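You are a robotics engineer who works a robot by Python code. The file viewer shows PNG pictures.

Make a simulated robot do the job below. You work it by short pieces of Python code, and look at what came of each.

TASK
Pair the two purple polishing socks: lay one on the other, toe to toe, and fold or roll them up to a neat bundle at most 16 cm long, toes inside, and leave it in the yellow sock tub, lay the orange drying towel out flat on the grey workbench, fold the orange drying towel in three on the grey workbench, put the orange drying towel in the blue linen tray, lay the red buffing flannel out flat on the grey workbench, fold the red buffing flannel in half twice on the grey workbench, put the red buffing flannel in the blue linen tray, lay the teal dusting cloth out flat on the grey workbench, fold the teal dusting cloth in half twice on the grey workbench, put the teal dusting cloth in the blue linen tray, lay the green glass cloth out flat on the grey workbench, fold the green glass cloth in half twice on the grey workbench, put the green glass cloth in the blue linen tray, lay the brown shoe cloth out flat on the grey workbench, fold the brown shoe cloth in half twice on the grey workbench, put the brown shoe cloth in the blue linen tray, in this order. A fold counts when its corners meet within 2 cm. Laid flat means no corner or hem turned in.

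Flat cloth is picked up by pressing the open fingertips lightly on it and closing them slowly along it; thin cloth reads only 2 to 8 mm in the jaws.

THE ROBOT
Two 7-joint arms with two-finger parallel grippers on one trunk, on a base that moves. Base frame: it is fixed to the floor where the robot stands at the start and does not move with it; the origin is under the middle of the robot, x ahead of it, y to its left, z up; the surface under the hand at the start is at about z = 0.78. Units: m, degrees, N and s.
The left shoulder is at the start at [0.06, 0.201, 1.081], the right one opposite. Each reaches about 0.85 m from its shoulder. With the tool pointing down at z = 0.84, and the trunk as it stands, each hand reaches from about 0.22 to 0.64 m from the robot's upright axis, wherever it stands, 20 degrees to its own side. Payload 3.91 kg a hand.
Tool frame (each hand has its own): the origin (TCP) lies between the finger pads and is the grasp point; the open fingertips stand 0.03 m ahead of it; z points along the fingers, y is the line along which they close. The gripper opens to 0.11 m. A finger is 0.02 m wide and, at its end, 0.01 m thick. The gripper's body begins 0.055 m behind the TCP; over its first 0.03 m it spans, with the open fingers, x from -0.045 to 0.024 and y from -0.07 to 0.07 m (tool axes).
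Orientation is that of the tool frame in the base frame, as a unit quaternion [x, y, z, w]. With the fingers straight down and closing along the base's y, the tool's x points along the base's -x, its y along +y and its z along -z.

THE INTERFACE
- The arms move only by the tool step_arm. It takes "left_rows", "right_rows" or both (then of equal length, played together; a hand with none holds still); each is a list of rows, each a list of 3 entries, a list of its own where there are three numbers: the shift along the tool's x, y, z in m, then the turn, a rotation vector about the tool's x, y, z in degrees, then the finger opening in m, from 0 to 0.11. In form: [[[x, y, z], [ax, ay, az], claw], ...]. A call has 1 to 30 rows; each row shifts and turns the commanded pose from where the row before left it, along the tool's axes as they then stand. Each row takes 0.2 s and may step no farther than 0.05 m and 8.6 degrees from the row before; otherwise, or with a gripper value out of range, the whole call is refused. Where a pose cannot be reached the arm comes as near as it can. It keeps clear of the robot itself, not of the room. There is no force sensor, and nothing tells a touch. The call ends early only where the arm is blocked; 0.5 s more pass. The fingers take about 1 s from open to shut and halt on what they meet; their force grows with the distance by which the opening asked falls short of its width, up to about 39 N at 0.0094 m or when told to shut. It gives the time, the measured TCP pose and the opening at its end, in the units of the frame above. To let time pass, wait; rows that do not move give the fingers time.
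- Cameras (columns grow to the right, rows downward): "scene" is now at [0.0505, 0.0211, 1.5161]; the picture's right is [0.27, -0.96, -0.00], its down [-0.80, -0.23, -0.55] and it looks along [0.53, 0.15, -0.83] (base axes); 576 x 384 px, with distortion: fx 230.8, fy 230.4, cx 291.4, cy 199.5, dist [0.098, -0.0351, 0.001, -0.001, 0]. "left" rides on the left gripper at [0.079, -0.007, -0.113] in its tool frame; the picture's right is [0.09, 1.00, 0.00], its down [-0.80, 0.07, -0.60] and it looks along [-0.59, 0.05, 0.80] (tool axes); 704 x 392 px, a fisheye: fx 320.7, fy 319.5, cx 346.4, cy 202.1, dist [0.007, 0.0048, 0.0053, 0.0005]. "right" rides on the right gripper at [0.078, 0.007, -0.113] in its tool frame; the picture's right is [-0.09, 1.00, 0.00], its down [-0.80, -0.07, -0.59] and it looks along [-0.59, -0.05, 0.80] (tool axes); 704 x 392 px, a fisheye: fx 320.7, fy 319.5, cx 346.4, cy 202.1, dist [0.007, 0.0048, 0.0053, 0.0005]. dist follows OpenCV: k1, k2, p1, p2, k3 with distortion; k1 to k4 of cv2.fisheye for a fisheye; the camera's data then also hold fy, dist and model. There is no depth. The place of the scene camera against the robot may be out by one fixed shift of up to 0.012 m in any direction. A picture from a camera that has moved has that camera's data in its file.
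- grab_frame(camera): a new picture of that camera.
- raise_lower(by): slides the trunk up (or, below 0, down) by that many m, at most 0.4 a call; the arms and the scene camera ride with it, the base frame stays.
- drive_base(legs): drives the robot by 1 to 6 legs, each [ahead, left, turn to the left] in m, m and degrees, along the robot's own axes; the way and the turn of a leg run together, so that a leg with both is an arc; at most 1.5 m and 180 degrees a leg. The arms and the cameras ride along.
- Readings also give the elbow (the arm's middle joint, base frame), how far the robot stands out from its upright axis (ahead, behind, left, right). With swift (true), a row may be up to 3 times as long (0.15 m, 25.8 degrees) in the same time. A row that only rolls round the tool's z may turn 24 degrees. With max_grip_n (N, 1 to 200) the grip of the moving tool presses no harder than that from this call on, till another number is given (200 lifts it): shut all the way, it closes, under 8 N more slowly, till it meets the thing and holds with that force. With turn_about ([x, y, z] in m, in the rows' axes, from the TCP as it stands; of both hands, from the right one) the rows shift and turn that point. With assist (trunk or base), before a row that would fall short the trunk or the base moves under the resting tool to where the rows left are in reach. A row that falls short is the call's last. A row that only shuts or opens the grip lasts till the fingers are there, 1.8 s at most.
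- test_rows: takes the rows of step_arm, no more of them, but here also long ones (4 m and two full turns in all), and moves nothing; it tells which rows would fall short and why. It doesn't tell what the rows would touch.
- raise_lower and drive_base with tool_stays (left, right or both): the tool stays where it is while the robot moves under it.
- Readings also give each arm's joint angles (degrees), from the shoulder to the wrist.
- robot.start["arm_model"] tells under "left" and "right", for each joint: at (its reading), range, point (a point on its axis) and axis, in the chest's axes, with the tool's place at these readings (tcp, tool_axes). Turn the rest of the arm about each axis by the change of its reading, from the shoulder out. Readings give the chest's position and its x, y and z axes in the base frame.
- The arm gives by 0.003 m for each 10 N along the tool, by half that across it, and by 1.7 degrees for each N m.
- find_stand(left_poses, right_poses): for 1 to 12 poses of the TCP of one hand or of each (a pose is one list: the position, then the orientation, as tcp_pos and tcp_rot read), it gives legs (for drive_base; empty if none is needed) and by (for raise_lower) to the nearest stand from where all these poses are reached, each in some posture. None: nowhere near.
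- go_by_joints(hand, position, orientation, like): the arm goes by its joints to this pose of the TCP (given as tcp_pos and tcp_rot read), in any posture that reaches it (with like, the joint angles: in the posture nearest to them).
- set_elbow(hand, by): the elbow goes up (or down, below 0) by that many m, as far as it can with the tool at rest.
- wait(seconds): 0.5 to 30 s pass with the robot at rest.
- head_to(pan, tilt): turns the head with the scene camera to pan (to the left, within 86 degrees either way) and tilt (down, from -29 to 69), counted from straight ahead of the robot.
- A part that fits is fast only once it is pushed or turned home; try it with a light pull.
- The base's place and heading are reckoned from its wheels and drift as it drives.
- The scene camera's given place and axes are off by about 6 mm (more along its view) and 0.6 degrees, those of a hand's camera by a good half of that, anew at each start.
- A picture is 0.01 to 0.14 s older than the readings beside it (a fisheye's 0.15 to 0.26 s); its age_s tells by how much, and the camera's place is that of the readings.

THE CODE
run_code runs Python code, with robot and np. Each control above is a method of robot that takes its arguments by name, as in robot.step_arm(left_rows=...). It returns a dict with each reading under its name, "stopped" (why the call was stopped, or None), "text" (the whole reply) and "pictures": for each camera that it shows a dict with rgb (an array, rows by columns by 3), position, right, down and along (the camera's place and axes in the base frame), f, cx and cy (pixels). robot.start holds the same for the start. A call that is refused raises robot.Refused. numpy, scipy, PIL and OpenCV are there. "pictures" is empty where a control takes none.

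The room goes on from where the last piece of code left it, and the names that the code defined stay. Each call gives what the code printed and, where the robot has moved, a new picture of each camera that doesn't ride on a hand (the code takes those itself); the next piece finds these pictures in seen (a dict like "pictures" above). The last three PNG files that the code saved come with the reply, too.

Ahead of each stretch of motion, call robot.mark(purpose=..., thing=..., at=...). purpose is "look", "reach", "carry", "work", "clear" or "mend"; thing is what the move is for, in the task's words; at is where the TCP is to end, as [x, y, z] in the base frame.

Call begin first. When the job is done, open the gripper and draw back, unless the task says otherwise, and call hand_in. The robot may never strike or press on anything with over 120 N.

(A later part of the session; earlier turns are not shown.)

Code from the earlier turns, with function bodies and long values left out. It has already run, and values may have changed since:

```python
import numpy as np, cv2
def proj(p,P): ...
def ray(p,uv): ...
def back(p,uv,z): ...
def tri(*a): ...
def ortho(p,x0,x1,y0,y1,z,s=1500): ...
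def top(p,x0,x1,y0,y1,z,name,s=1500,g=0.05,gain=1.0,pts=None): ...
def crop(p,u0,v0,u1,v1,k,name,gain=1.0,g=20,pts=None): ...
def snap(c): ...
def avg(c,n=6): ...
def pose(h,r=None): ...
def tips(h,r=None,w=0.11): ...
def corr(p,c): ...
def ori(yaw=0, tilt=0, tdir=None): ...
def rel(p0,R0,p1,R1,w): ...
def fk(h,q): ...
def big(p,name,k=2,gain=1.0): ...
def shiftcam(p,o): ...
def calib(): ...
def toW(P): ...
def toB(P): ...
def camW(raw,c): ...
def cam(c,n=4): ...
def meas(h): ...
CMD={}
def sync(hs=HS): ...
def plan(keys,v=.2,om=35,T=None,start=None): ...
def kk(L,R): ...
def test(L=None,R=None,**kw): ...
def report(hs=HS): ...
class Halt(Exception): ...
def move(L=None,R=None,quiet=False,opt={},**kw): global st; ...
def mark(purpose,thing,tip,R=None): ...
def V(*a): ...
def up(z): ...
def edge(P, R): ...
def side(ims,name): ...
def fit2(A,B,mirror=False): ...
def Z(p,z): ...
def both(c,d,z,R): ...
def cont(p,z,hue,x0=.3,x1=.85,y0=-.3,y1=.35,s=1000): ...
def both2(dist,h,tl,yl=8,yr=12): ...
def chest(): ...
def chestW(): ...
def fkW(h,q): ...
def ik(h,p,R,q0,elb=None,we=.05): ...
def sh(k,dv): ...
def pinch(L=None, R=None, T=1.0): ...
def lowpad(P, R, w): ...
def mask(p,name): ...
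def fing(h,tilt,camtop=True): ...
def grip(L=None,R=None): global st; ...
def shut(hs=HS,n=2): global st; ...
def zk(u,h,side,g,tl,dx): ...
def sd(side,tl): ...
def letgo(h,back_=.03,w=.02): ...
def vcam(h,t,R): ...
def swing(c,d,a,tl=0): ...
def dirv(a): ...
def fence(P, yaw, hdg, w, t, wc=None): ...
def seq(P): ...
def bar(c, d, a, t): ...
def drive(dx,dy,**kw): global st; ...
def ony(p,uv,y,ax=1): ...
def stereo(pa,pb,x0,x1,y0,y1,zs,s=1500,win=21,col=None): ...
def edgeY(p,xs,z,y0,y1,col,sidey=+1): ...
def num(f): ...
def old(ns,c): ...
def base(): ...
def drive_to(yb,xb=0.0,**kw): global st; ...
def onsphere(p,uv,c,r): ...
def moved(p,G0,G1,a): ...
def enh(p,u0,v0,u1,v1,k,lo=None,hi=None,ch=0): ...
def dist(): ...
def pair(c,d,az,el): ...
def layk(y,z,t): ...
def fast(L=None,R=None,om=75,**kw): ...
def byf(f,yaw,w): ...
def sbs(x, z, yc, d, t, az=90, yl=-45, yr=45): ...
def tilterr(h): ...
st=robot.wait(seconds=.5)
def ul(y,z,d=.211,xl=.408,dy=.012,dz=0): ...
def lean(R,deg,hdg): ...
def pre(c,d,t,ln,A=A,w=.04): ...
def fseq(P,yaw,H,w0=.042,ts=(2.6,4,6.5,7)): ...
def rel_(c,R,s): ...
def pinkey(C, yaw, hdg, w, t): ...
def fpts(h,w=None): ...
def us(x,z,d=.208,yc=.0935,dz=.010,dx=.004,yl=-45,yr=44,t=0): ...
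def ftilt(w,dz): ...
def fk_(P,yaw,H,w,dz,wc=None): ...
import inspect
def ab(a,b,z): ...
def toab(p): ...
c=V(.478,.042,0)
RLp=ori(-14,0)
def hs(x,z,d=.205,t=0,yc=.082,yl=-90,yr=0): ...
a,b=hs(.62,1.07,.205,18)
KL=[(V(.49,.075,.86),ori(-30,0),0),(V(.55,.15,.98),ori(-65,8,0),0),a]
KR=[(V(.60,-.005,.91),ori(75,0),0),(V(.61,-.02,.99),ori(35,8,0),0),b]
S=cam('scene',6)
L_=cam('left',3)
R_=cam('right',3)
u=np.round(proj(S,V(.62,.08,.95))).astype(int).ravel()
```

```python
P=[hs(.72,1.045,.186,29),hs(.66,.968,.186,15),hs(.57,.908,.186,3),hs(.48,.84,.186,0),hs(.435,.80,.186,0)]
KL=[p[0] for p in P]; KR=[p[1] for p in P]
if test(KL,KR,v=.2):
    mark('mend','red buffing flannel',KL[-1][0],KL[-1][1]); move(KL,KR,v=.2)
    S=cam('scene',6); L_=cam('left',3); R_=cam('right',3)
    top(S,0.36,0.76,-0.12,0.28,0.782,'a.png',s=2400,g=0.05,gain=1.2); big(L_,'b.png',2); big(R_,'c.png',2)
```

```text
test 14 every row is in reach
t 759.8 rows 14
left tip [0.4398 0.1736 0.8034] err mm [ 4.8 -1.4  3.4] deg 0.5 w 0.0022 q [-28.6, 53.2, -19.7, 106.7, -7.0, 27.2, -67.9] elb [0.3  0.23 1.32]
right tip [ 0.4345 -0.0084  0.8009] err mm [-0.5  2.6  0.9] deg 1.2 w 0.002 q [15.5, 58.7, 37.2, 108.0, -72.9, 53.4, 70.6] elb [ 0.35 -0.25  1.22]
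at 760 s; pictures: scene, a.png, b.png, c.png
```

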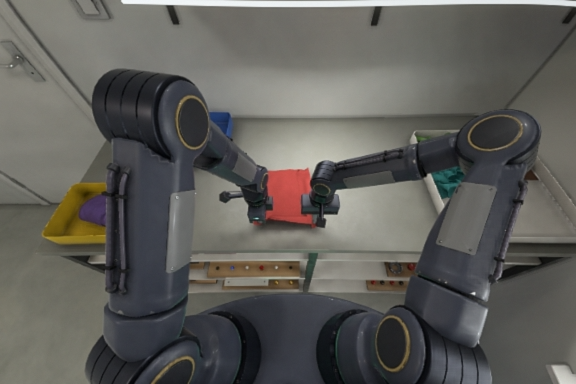

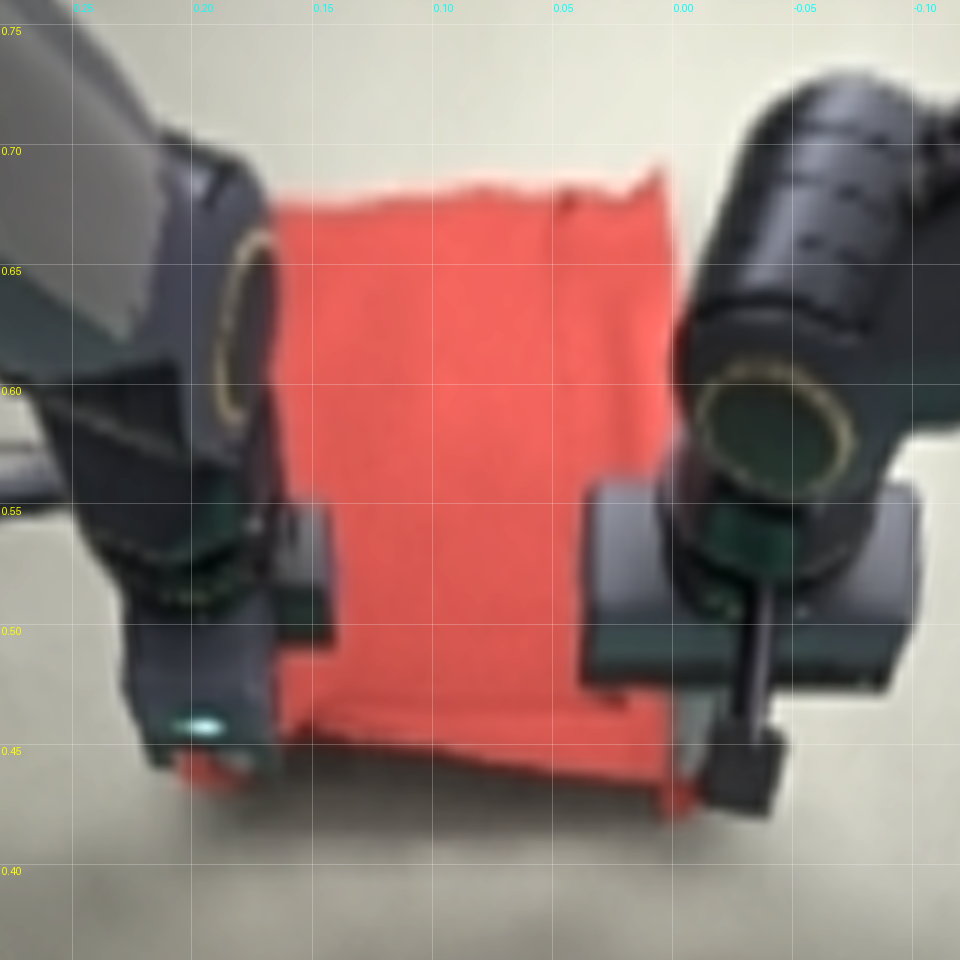

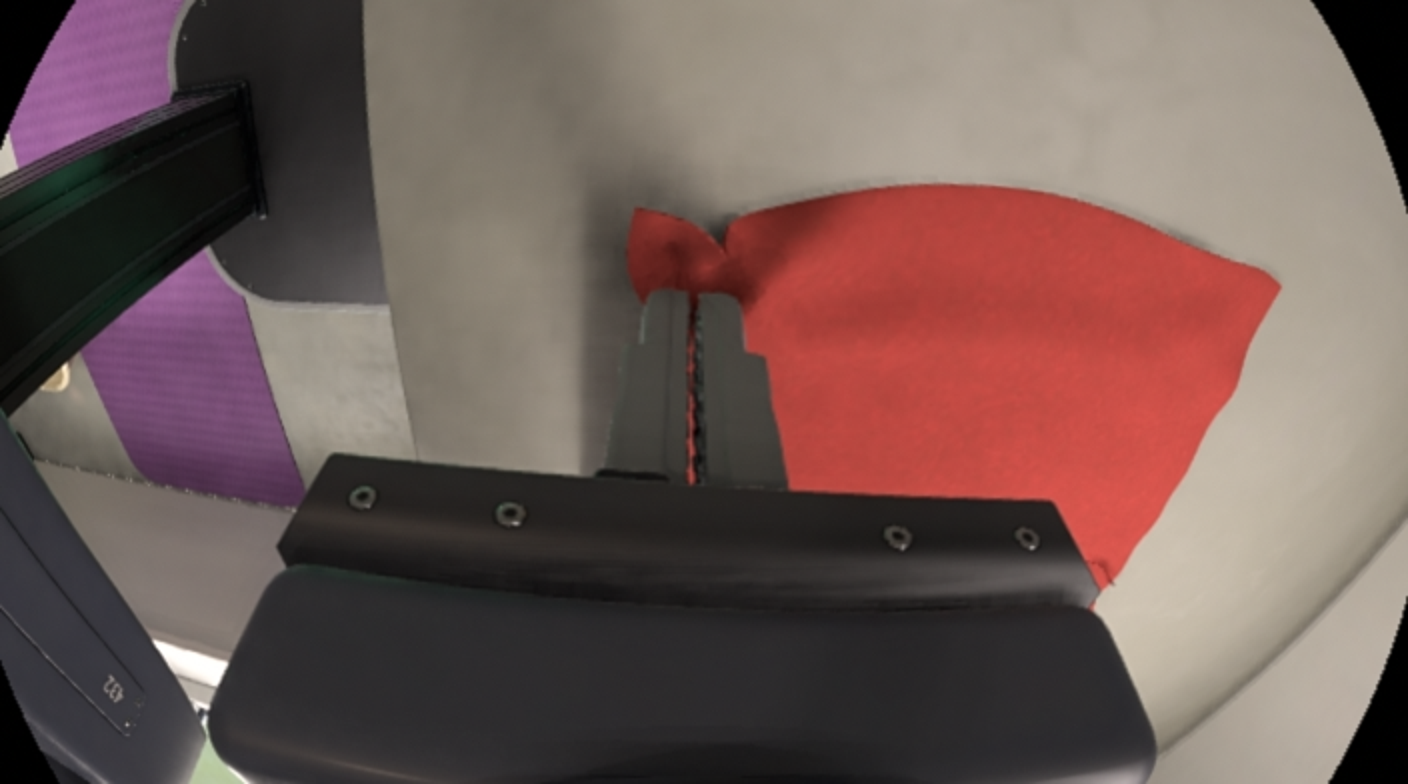

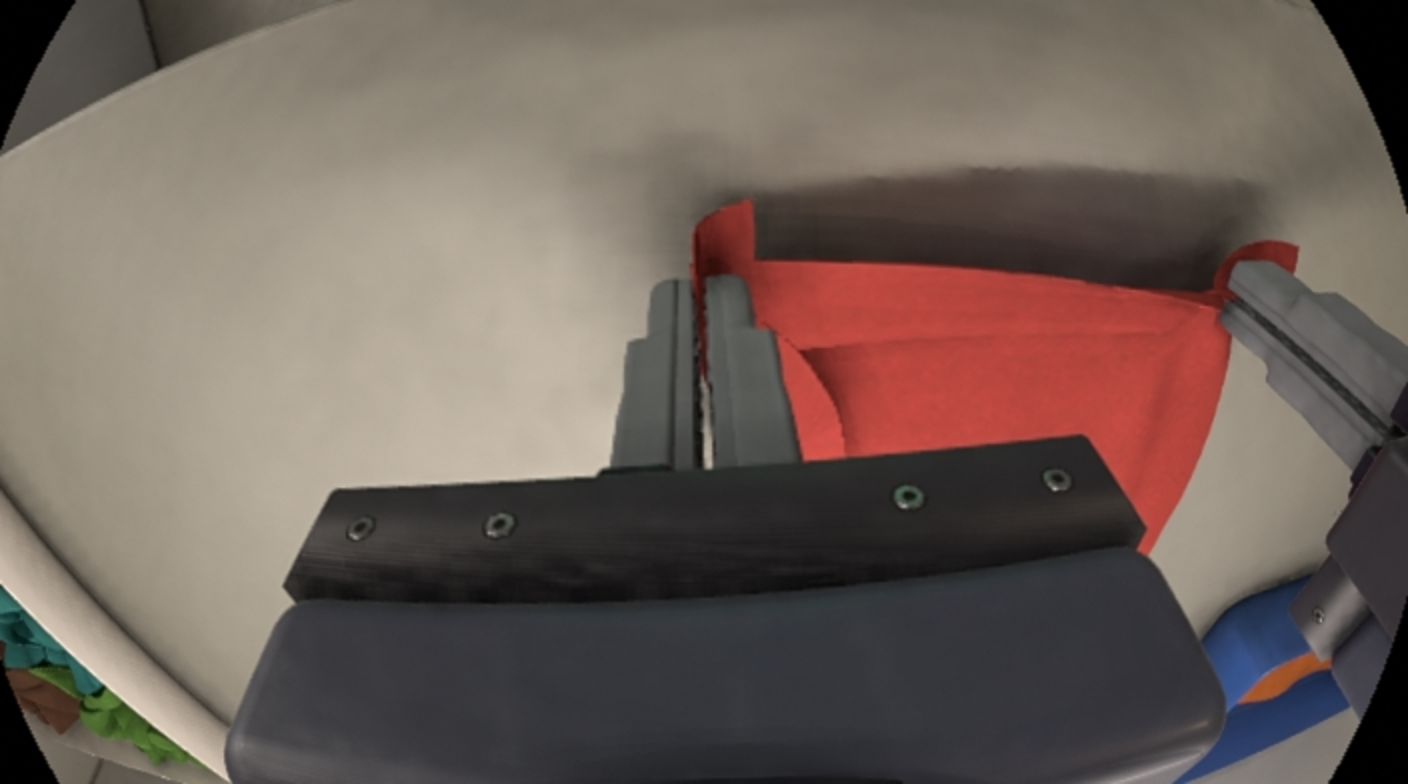

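```python
a,b=hs(.412,.7795,.184,0)
a=(a[0]+V(-.003,0,0),a[1],0); b=(b[0]+V(.004,0,.004),b[1],0)
mark('clear','red buffing flannel',a[0]+up(.07),a[1])
move([a],[b],v=.08,quiet=True)
move([(a[0]+V(-.016,0,0),None,.034)],[(b[0]+V(0,-.018,.002),None,.04)],T=[1.0],quiet=True)
KL=[(a[0]+V(-.016,0,.03),None,.036),(V(.47,.23,.88),ori(-110,0),.036)]; KR=[(b[0]+V(0,-.02,.03),None,.04),(V(.41,-.02,.86),ori(0,0),.036)]
move(KL,KR,v=.2)
S=cam('scene',6); L_=cam('left',3); R_=cam('right',3)
top(S,0.34,0.74,-0.12,0.28,0.782,'a.png',s=2400,g=0.05,gain=1.2); big(L_,'b.png',2); big(R_,'c.png',2)
```

```text
t 764.9 rows 6
left tip [0.4747 0.2306 0.882 ] err mm [4.7 0.6 2. ] deg 0.6 w 0.0358 q [-20.9, 41.0, -16.4, 101.3, -13.6, 42.7, -91.2] elb [0.27 0.3  1.35]
right tip [ 0.41   -0.0208  0.8621] err mm [ 0.  -0.8  2.1] deg 0.4 w 0.036 q [17.3, 48.7, 42.7, 114.0, -65.3, 57.0, 68.4] elb [ 0.31 -0.26  1.27]
at 765 s; pictures: scene, a.png, b.png, c.png
```

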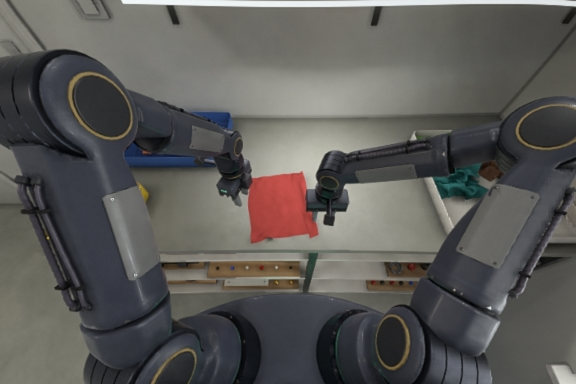

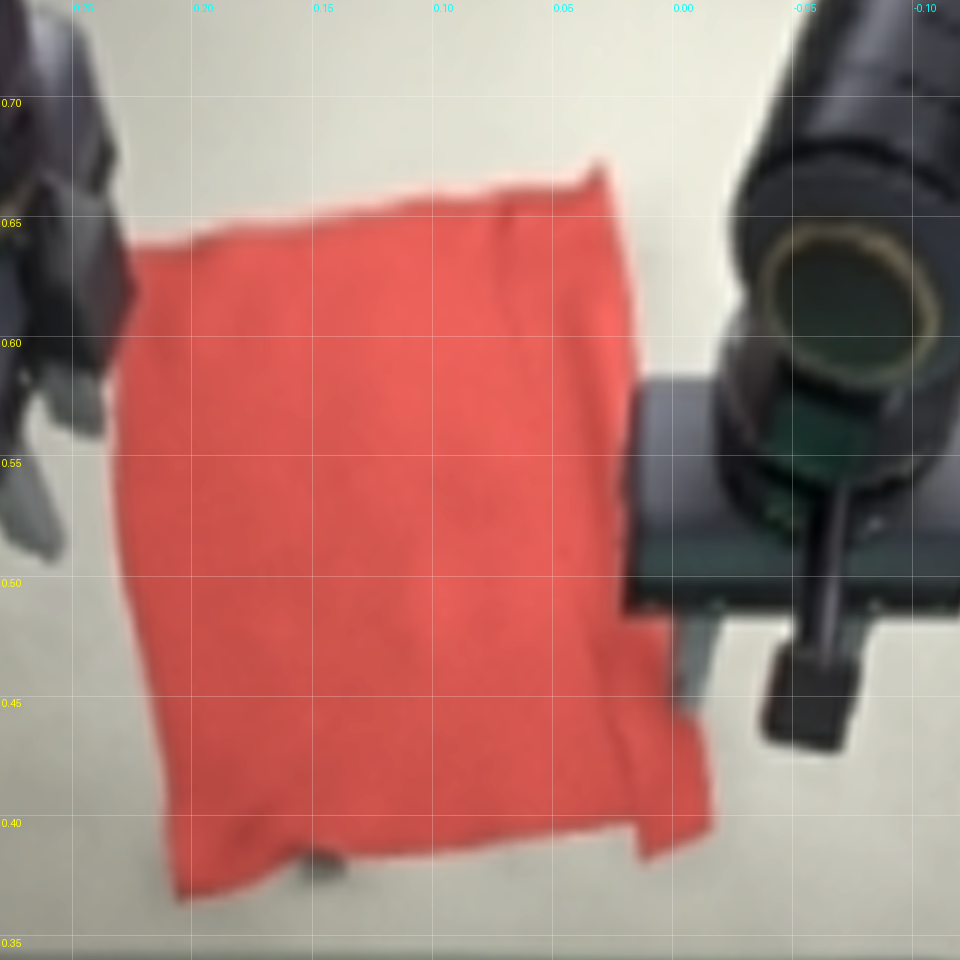

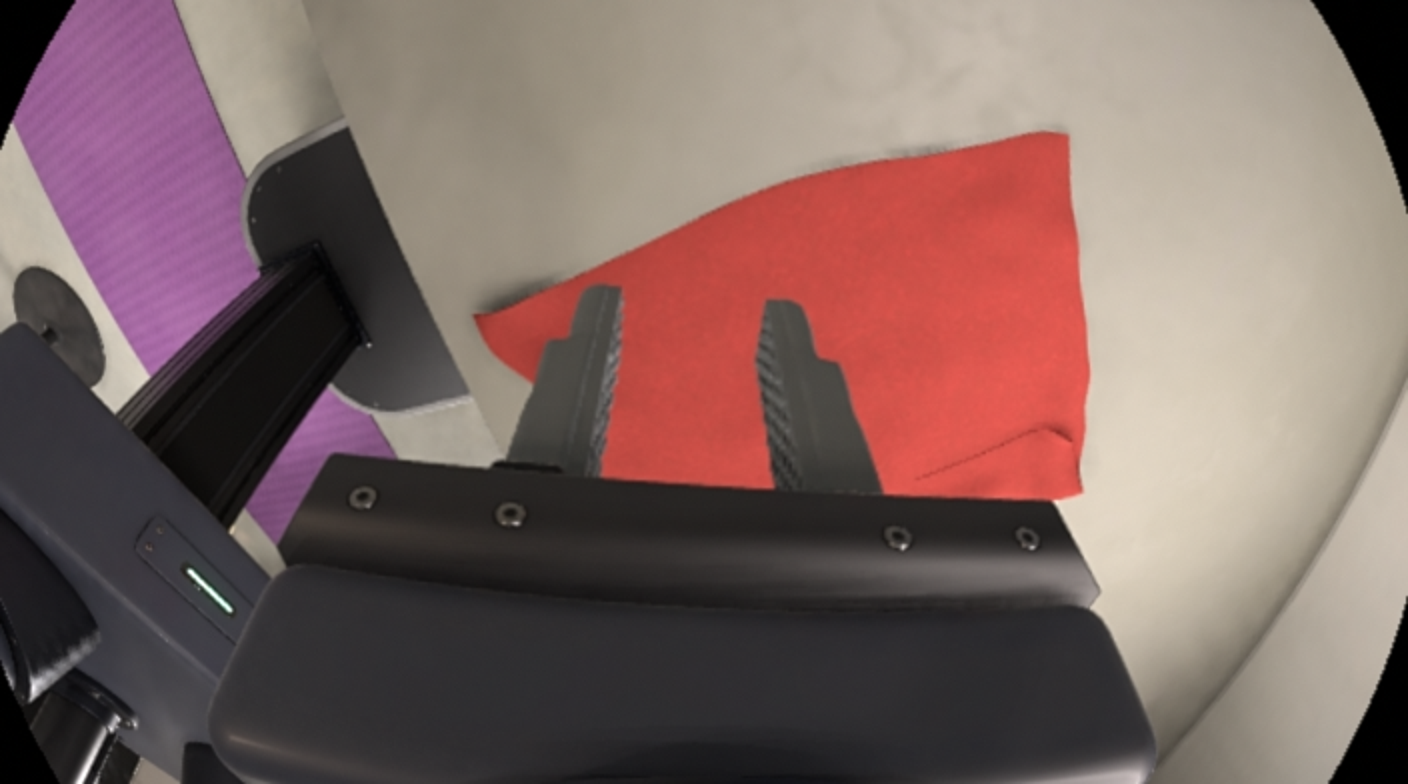

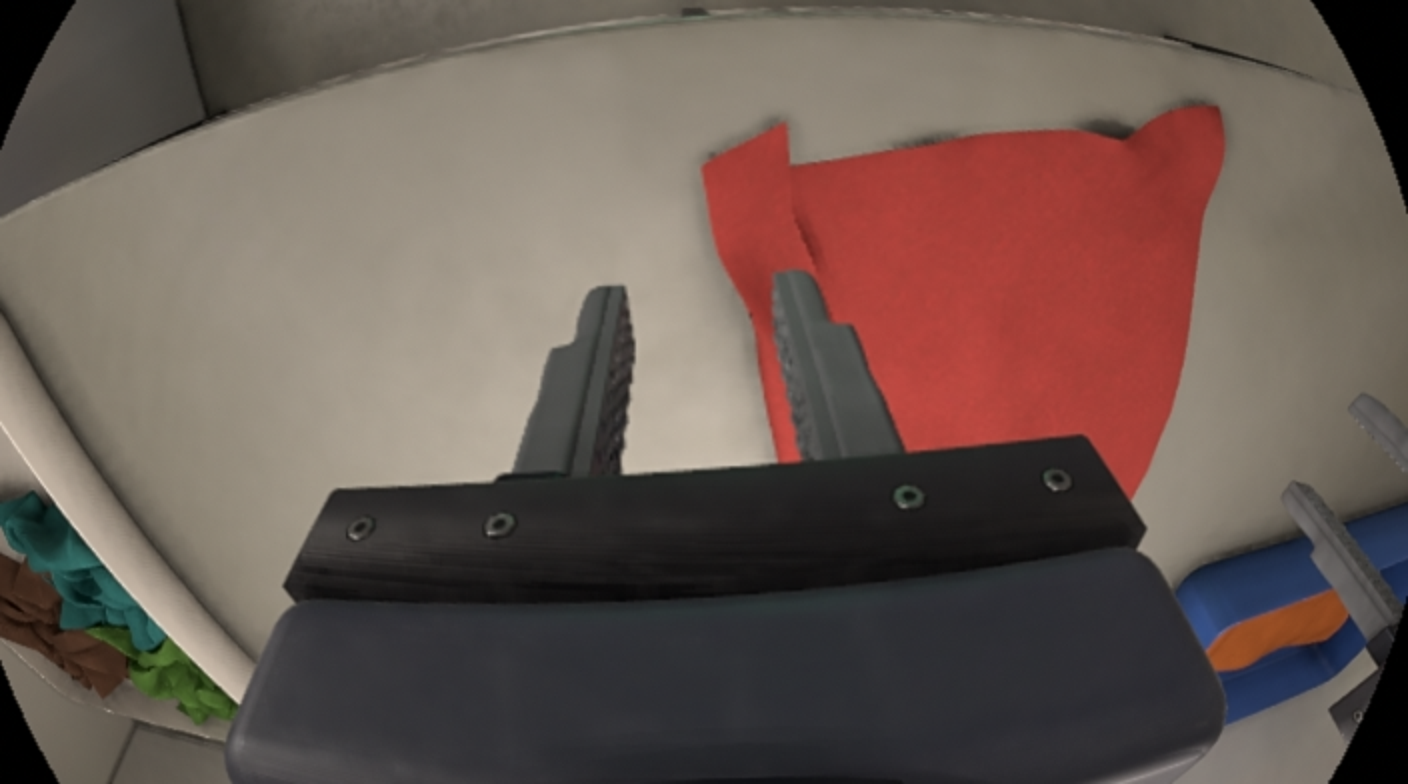

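```python
side([top(L_,0.34,0.70,-0.06,0.28,0.781,None,s=2700,g=0.02,gain=1.2),top(R_,0.34,0.70,-0.06,0.28,0.781,None,s=2700,g=0.02,gain=1.5)],'a.png')
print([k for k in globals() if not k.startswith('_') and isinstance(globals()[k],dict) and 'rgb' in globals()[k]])
```

```text
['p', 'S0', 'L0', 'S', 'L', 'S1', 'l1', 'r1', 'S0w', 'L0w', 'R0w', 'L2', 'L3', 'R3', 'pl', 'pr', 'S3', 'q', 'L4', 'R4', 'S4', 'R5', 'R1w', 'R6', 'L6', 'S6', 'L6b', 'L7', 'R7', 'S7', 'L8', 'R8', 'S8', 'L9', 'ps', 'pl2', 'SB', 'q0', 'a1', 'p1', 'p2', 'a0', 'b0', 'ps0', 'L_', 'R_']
at 765 s; pictures: a.png
```

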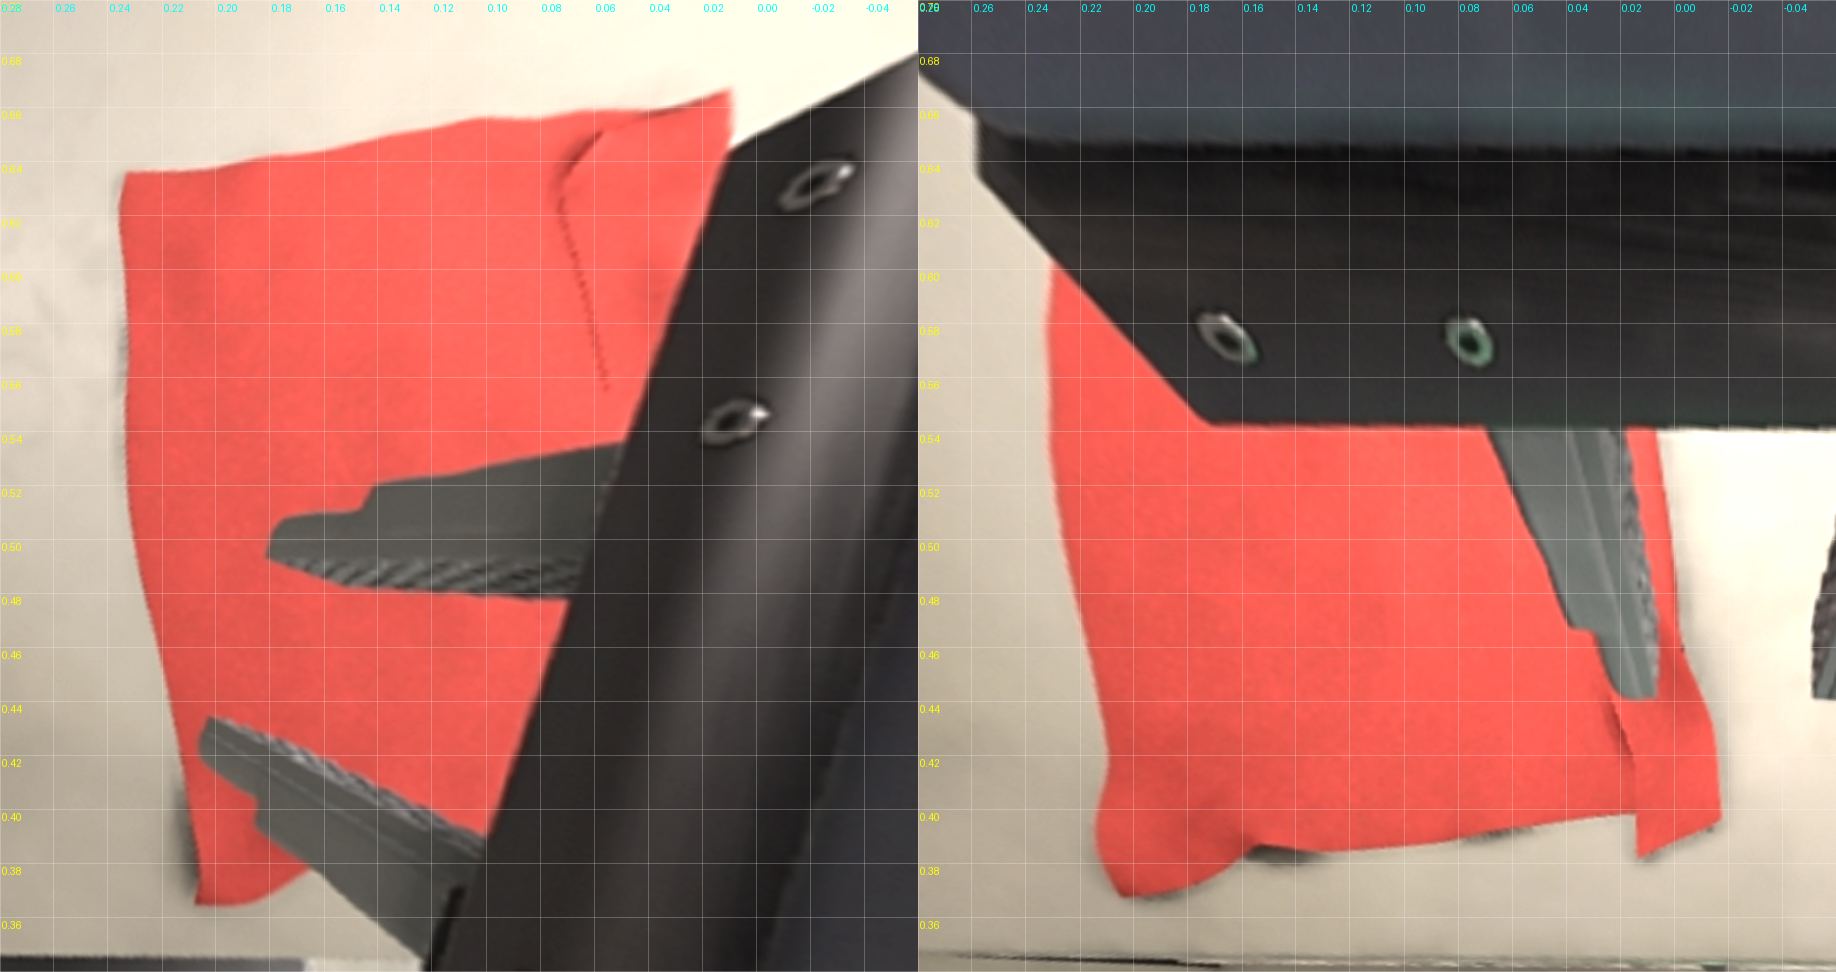

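```python
cn=V(.414,.0775,0); cf=V(.622,.0955,0); RN=ori(6,0); RF=ori(-176,0); W0=.036
KL=[(V(.57,.15,.86),ori(-150,0),W0),(Z(cf,.80),RF,W0)]; KR=[(V(.412,.04,.85),ori(3,0),W0),(Z(cn,.80),RN,W0)]
mark('mend','red buffing flannel',Z(cf,.78),RF)
if fast(KL,KR,om=60):
    e=meas('left')[0]-CMD['left'][0]; cf[1]-=e[1]; e=meas('right')[0]-CMD['right'][0]; cn[1]-=e[1]
    move([(Z(cf,.7765),RF,W0)],[(Z(cn,.7765),RN,W0)],v=.07,quiet=True); print(fpts('left'),fpts('right'))
    move([(Z(cf,.777),RF,0)],[(Z(cn,.777),RN,0)],T=[1.3],quiet=True); report()
    S=cam('scene',6); L_=cam('left',3); R_=cam('right',3)
    top(S,0.34,0.74,-0.12,0.28,0.782,'a.png',s=2400,g=0.05,gain=1.2); big(L_,'b.png',2); big(R_,'c.png',2)
```

```text
test 7 every row is in reach
t 767.0 rows 7
left tip [0.5839 0.2783 0.7654] err mm [-38.1 182.8 -34.6] deg 0.4 w 0.0358 q [-15.1, 76.8, 3.4, 48.9, -25.6, 62.5, -146.3] elb [0.34 0.42 1.15]
right tip [0.3701 0.2631 0.7644] err mm [-43.9 185.6 -35.6] deg 0.3 w 0.036 q [2.7, 65.2, 37.8, 104.7, -73.1, 56.5, 76.3] elb [0.33 0.01 1.17]
([(array([0.5812, 0.1598, 0.7466]), array([0.5807, 0.1668, 0.7466])), (array([0.5839, 0.1241, 0.7466]), array([0.5844, 0.1172, 0.7466]))], -0.0) ([(array([0.3712, 0.0944, 0.7459]), array([0.3719, 0.0874, 0.7459])), (array([0.3674, 0.1302, 0.7461]), array([0.3667, 0.1372, 0.7461]))], -0.0)
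left tip [0.5824 0.1417 0.7463] err mm [-39.6 229.  -30.7] deg 0.3 w 0.0002 q [-26.9, 104.4, 10.6, 2.3, -28.5, 83.0, -144.8] elb [0.31 0.3  1.02]
right tip [0.3689 0.1128 0.7462] err mm [-45.1 220.8 -30.8] deg 0.3 w 0.0 q [23.6, 55.4, 33.3, 114.4, -77.9, 48.2, 62.0] elb [ 0.28 -0.11  1.19]
at 774 s; pictures: scene, a.png, b.png, c.png
```

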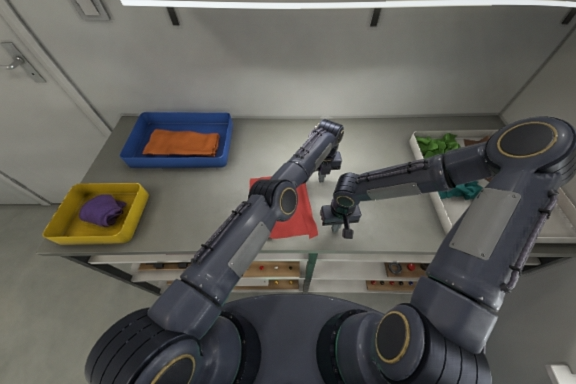

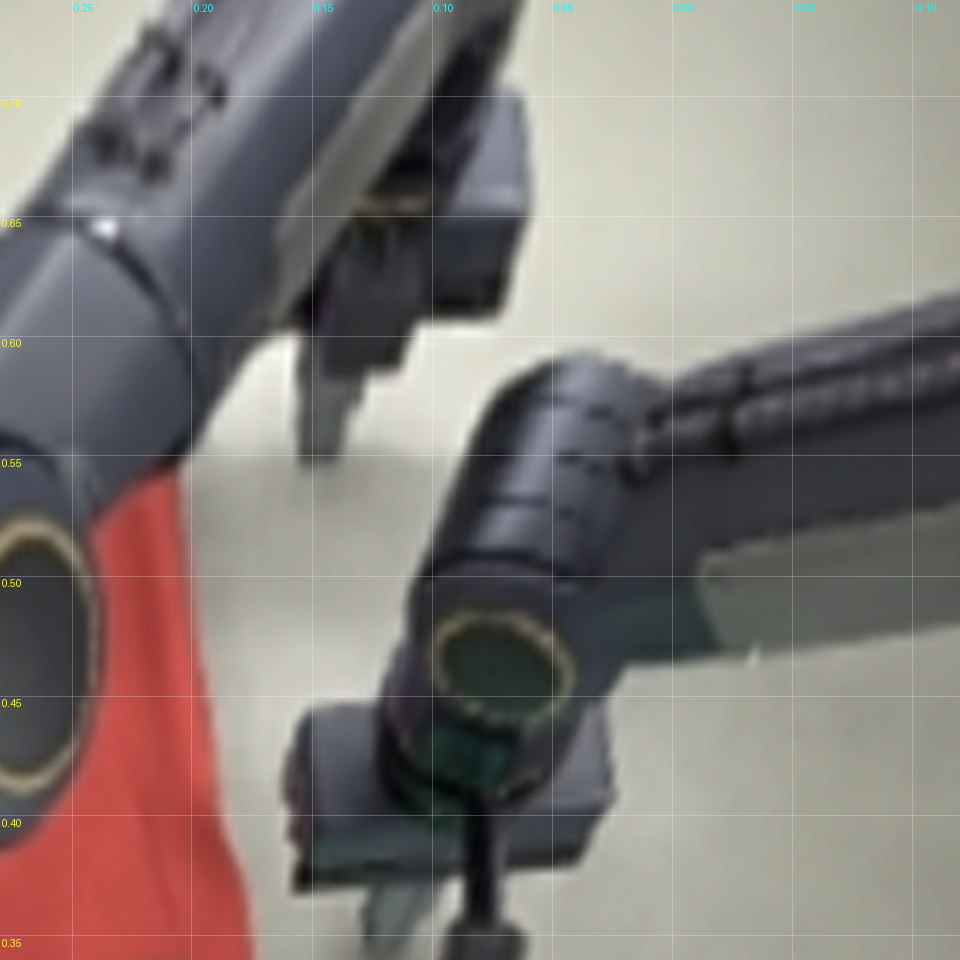

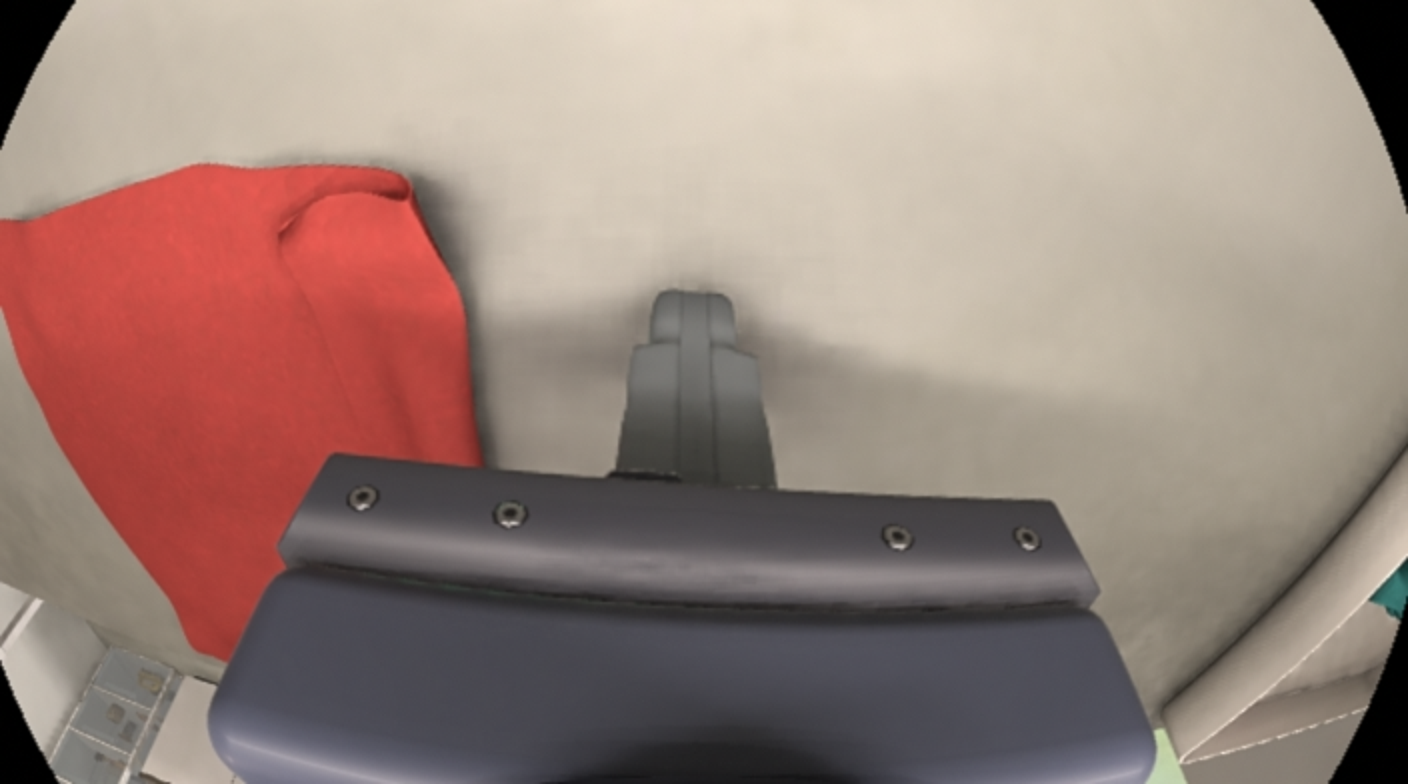

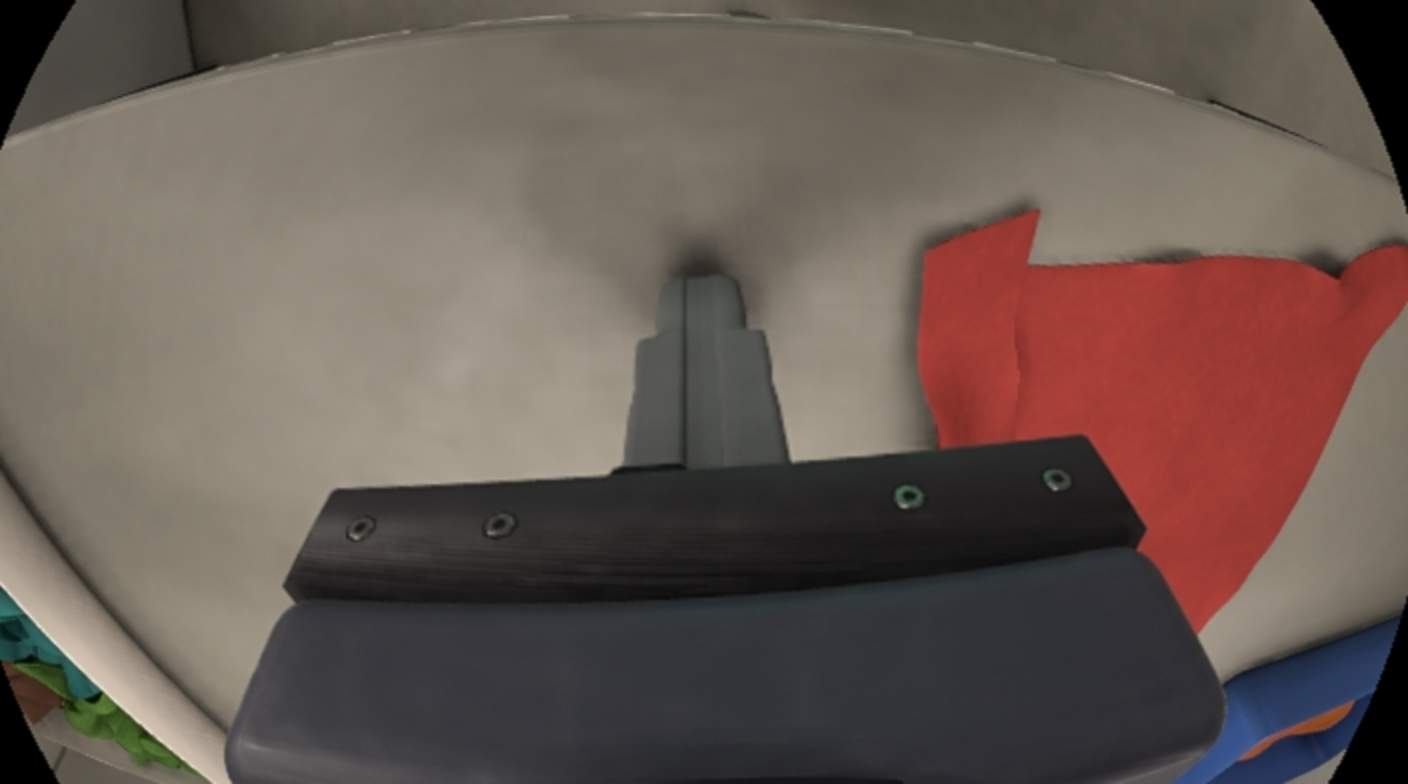

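```python
W0=V(-0.0333,0.2144,0)
report(); print(st['stopped'], np.round(base(),4))
import types,builtins
used=set()
def names(co):
    s=set(co.co_names)
    for k in co.co_consts:
        if isinstance(k,types.CodeType): s|=names(k)
    return s
for k,fv in list(globals().items()):
    if isinstance(fv,types.FunctionType) and fv.__globals__ is globals(): used|=names(fv.__code__)
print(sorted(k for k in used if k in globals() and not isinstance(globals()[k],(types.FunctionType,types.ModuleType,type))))
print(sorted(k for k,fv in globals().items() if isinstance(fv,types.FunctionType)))
```

```text
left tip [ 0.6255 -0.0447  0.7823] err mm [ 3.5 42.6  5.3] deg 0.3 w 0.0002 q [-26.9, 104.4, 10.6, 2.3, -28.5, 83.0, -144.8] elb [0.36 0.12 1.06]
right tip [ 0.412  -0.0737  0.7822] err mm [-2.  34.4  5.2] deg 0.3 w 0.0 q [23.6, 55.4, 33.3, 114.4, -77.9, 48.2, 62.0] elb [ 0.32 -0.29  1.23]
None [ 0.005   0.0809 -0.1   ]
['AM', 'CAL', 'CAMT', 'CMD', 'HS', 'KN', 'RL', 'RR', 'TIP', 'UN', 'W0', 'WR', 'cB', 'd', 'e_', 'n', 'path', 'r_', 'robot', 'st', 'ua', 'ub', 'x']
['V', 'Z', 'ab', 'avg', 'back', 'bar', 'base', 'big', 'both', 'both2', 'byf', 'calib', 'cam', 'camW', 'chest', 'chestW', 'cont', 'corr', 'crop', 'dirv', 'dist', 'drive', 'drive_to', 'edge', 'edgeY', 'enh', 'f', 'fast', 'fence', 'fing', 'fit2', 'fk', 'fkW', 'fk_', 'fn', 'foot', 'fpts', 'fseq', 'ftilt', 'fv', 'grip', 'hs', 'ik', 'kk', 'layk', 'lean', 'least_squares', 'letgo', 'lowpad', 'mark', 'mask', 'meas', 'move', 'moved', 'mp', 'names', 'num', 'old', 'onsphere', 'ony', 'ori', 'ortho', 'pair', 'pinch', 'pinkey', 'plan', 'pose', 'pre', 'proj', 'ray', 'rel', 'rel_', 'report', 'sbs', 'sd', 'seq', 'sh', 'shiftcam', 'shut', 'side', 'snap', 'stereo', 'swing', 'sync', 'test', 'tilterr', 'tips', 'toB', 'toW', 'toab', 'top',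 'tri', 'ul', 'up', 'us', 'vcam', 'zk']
at 774 s; pictures: none, as the robot has not moved
```

```python
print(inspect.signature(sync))
sync()
WP=.036
cn=V(.414,.0775,0); cf=V(.622,.0955,0)
KL=[(V(.615,-.02,.825),RF,.02),(V(.62,.06,.83),RF,WP),(Z(cf,.80),RF,WP)]; KR=[(V(.412,-.05,.825),RN,.02),(V(.413,.04,.83),RN,WP),(Z(cn,.80),RN,WP)]
mark('mend','red buffing flannel',Z(cf,.80),RF)
if test(KL,KR): move(KL,KR,v=.2)
L_=cam('left',3); R_=cam('right',3)
side([top(L_,0.34,0.70,-0.06,0.28,0.781,None,s=2700,g=0.02,gain=1.2,pts=[Z(cf,.781)]),top(R_,0.34,0.70,-0.06,0.28,0.781,None,s=2700,g=0.02,gain=1.5,pts=[Z(cn,.781)])],'a.png')
```

```text
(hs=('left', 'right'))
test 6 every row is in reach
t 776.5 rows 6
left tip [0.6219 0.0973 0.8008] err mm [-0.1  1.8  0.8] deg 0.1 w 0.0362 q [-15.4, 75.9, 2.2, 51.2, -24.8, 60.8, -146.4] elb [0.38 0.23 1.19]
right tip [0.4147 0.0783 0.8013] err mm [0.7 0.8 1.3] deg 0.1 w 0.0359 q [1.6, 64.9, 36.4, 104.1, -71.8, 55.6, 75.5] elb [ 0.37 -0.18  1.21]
at 776 s; pictures: scene, a.png
```

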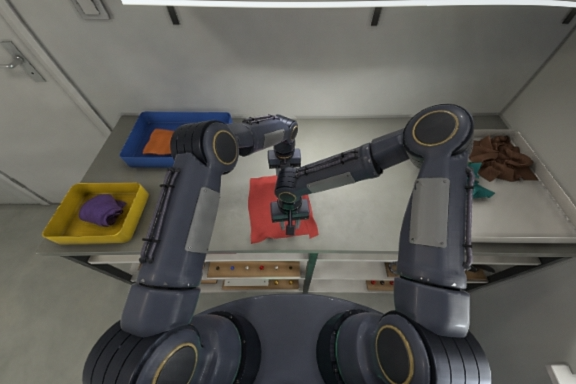

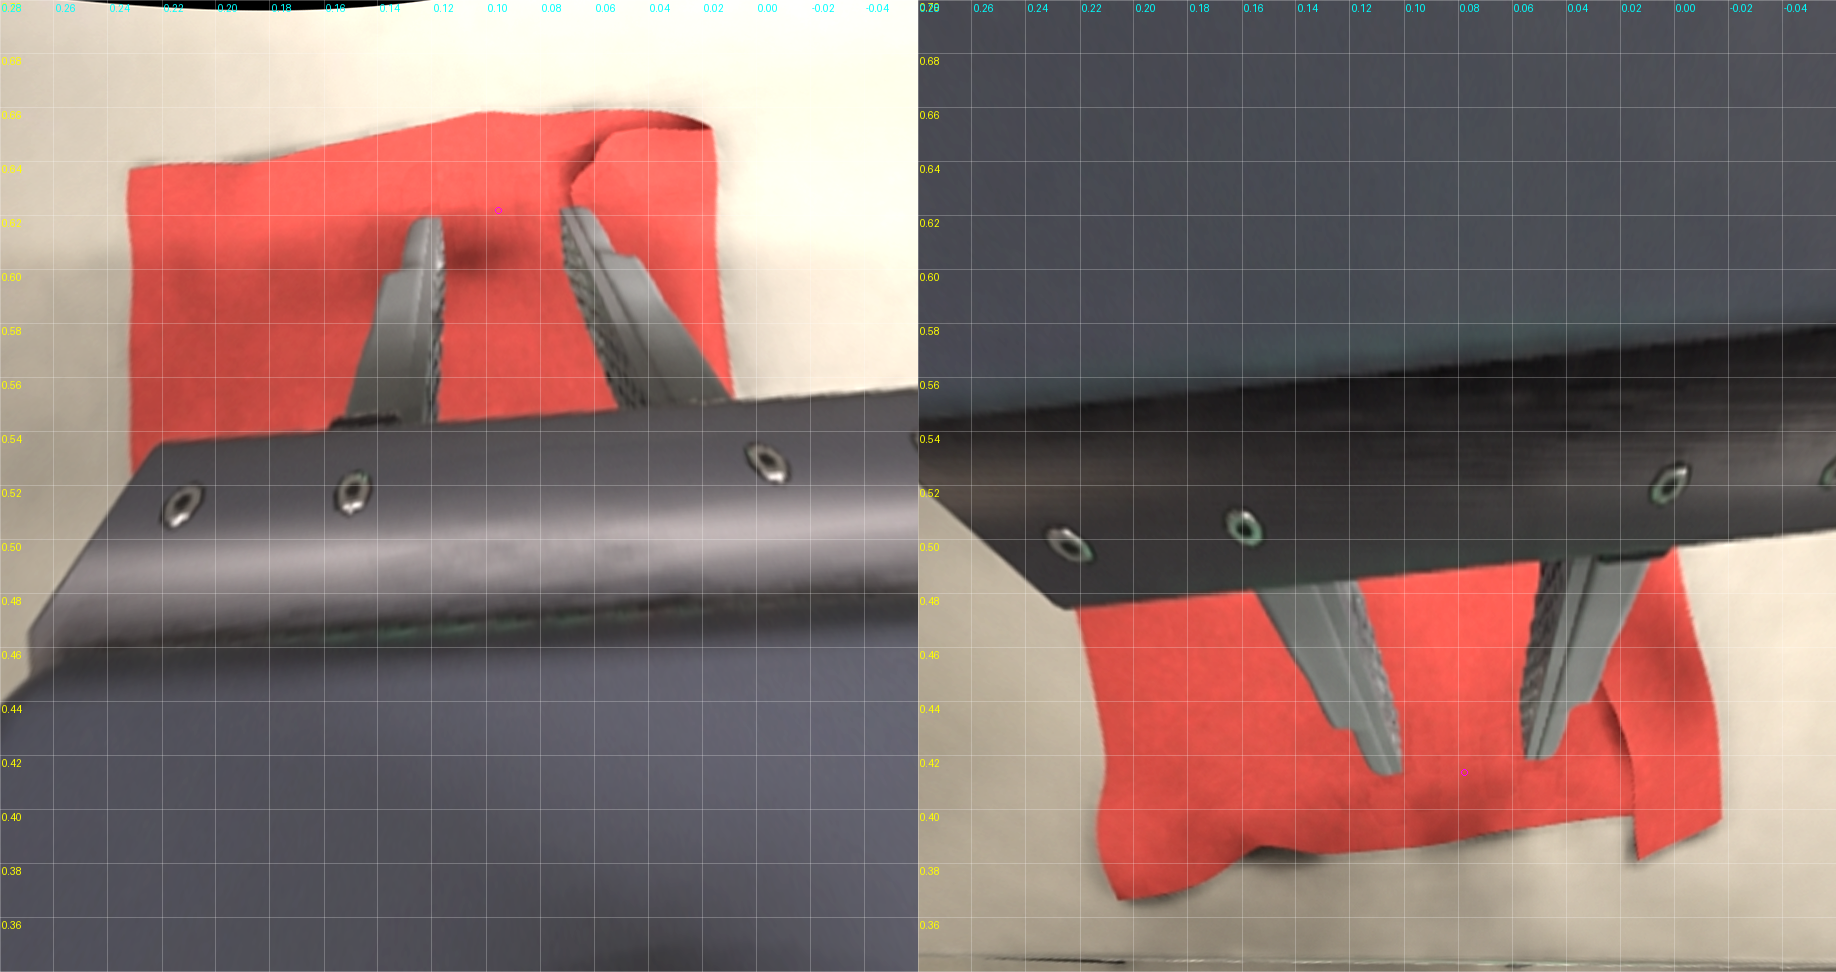

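```python
cn=V(.413,.0775,0); cf=V(.624,.093,0)
mark('work','red buffing flannel',Z(cf,.78),RF)
move([(Z(cf,.7765),RF,WP)],[(Z(cn,.7765),RN,WP)],v=.07,quiet=True); print(fpts('left'),fpts('right'))
move([(Z(cf,.777),RF,0)],[(Z(cn,.777),RN,0)],T=[1.3],quiet=True); report()
S=cam('scene',6); L_=cam('left',3); R_=cam('right',3)
top(S,0.34,0.74,-0.12,0.28,0.782,'a.png',s=2400,g=0.05,gain=1.2); big(L_,'b.png',2); big(R_,'c.png',2)
```

```text
([(array([0.6225, 0.1119, 0.7808]), array([0.622 , 0.1189, 0.7808])), (array([0.625 , 0.0765, 0.781 ]), array([0.6255, 0.0695, 0.781 ]))], 0.0) ([(array([0.4169, 0.0597, 0.7807]), array([0.4177, 0.0527, 0.7808])), (array([0.4132, 0.0954, 0.7807]), array([0.4125, 0.1024, 0.7806]))], -0.0)
left tip [0.6242 0.0922 0.7826] err mm [ 0.2 -0.8  5.6] deg 0.3 w 0.0 q [-15.0, 78.8, 2.2, 49.1, -25.0, 59.8, -146.5] elb [0.39 0.23 1.17]
right tip [0.4149 0.0775 0.7804] err mm [1.9 0.  3.4] deg 0.2 w 0.0 q [2.0, 67.7, 35.2, 102.9, -74.3, 54.6, 76.2] elb [ 0.38 -0.17  1.2 ]
at 786 s; pictures: scene, a.png, b.png, c.png
```

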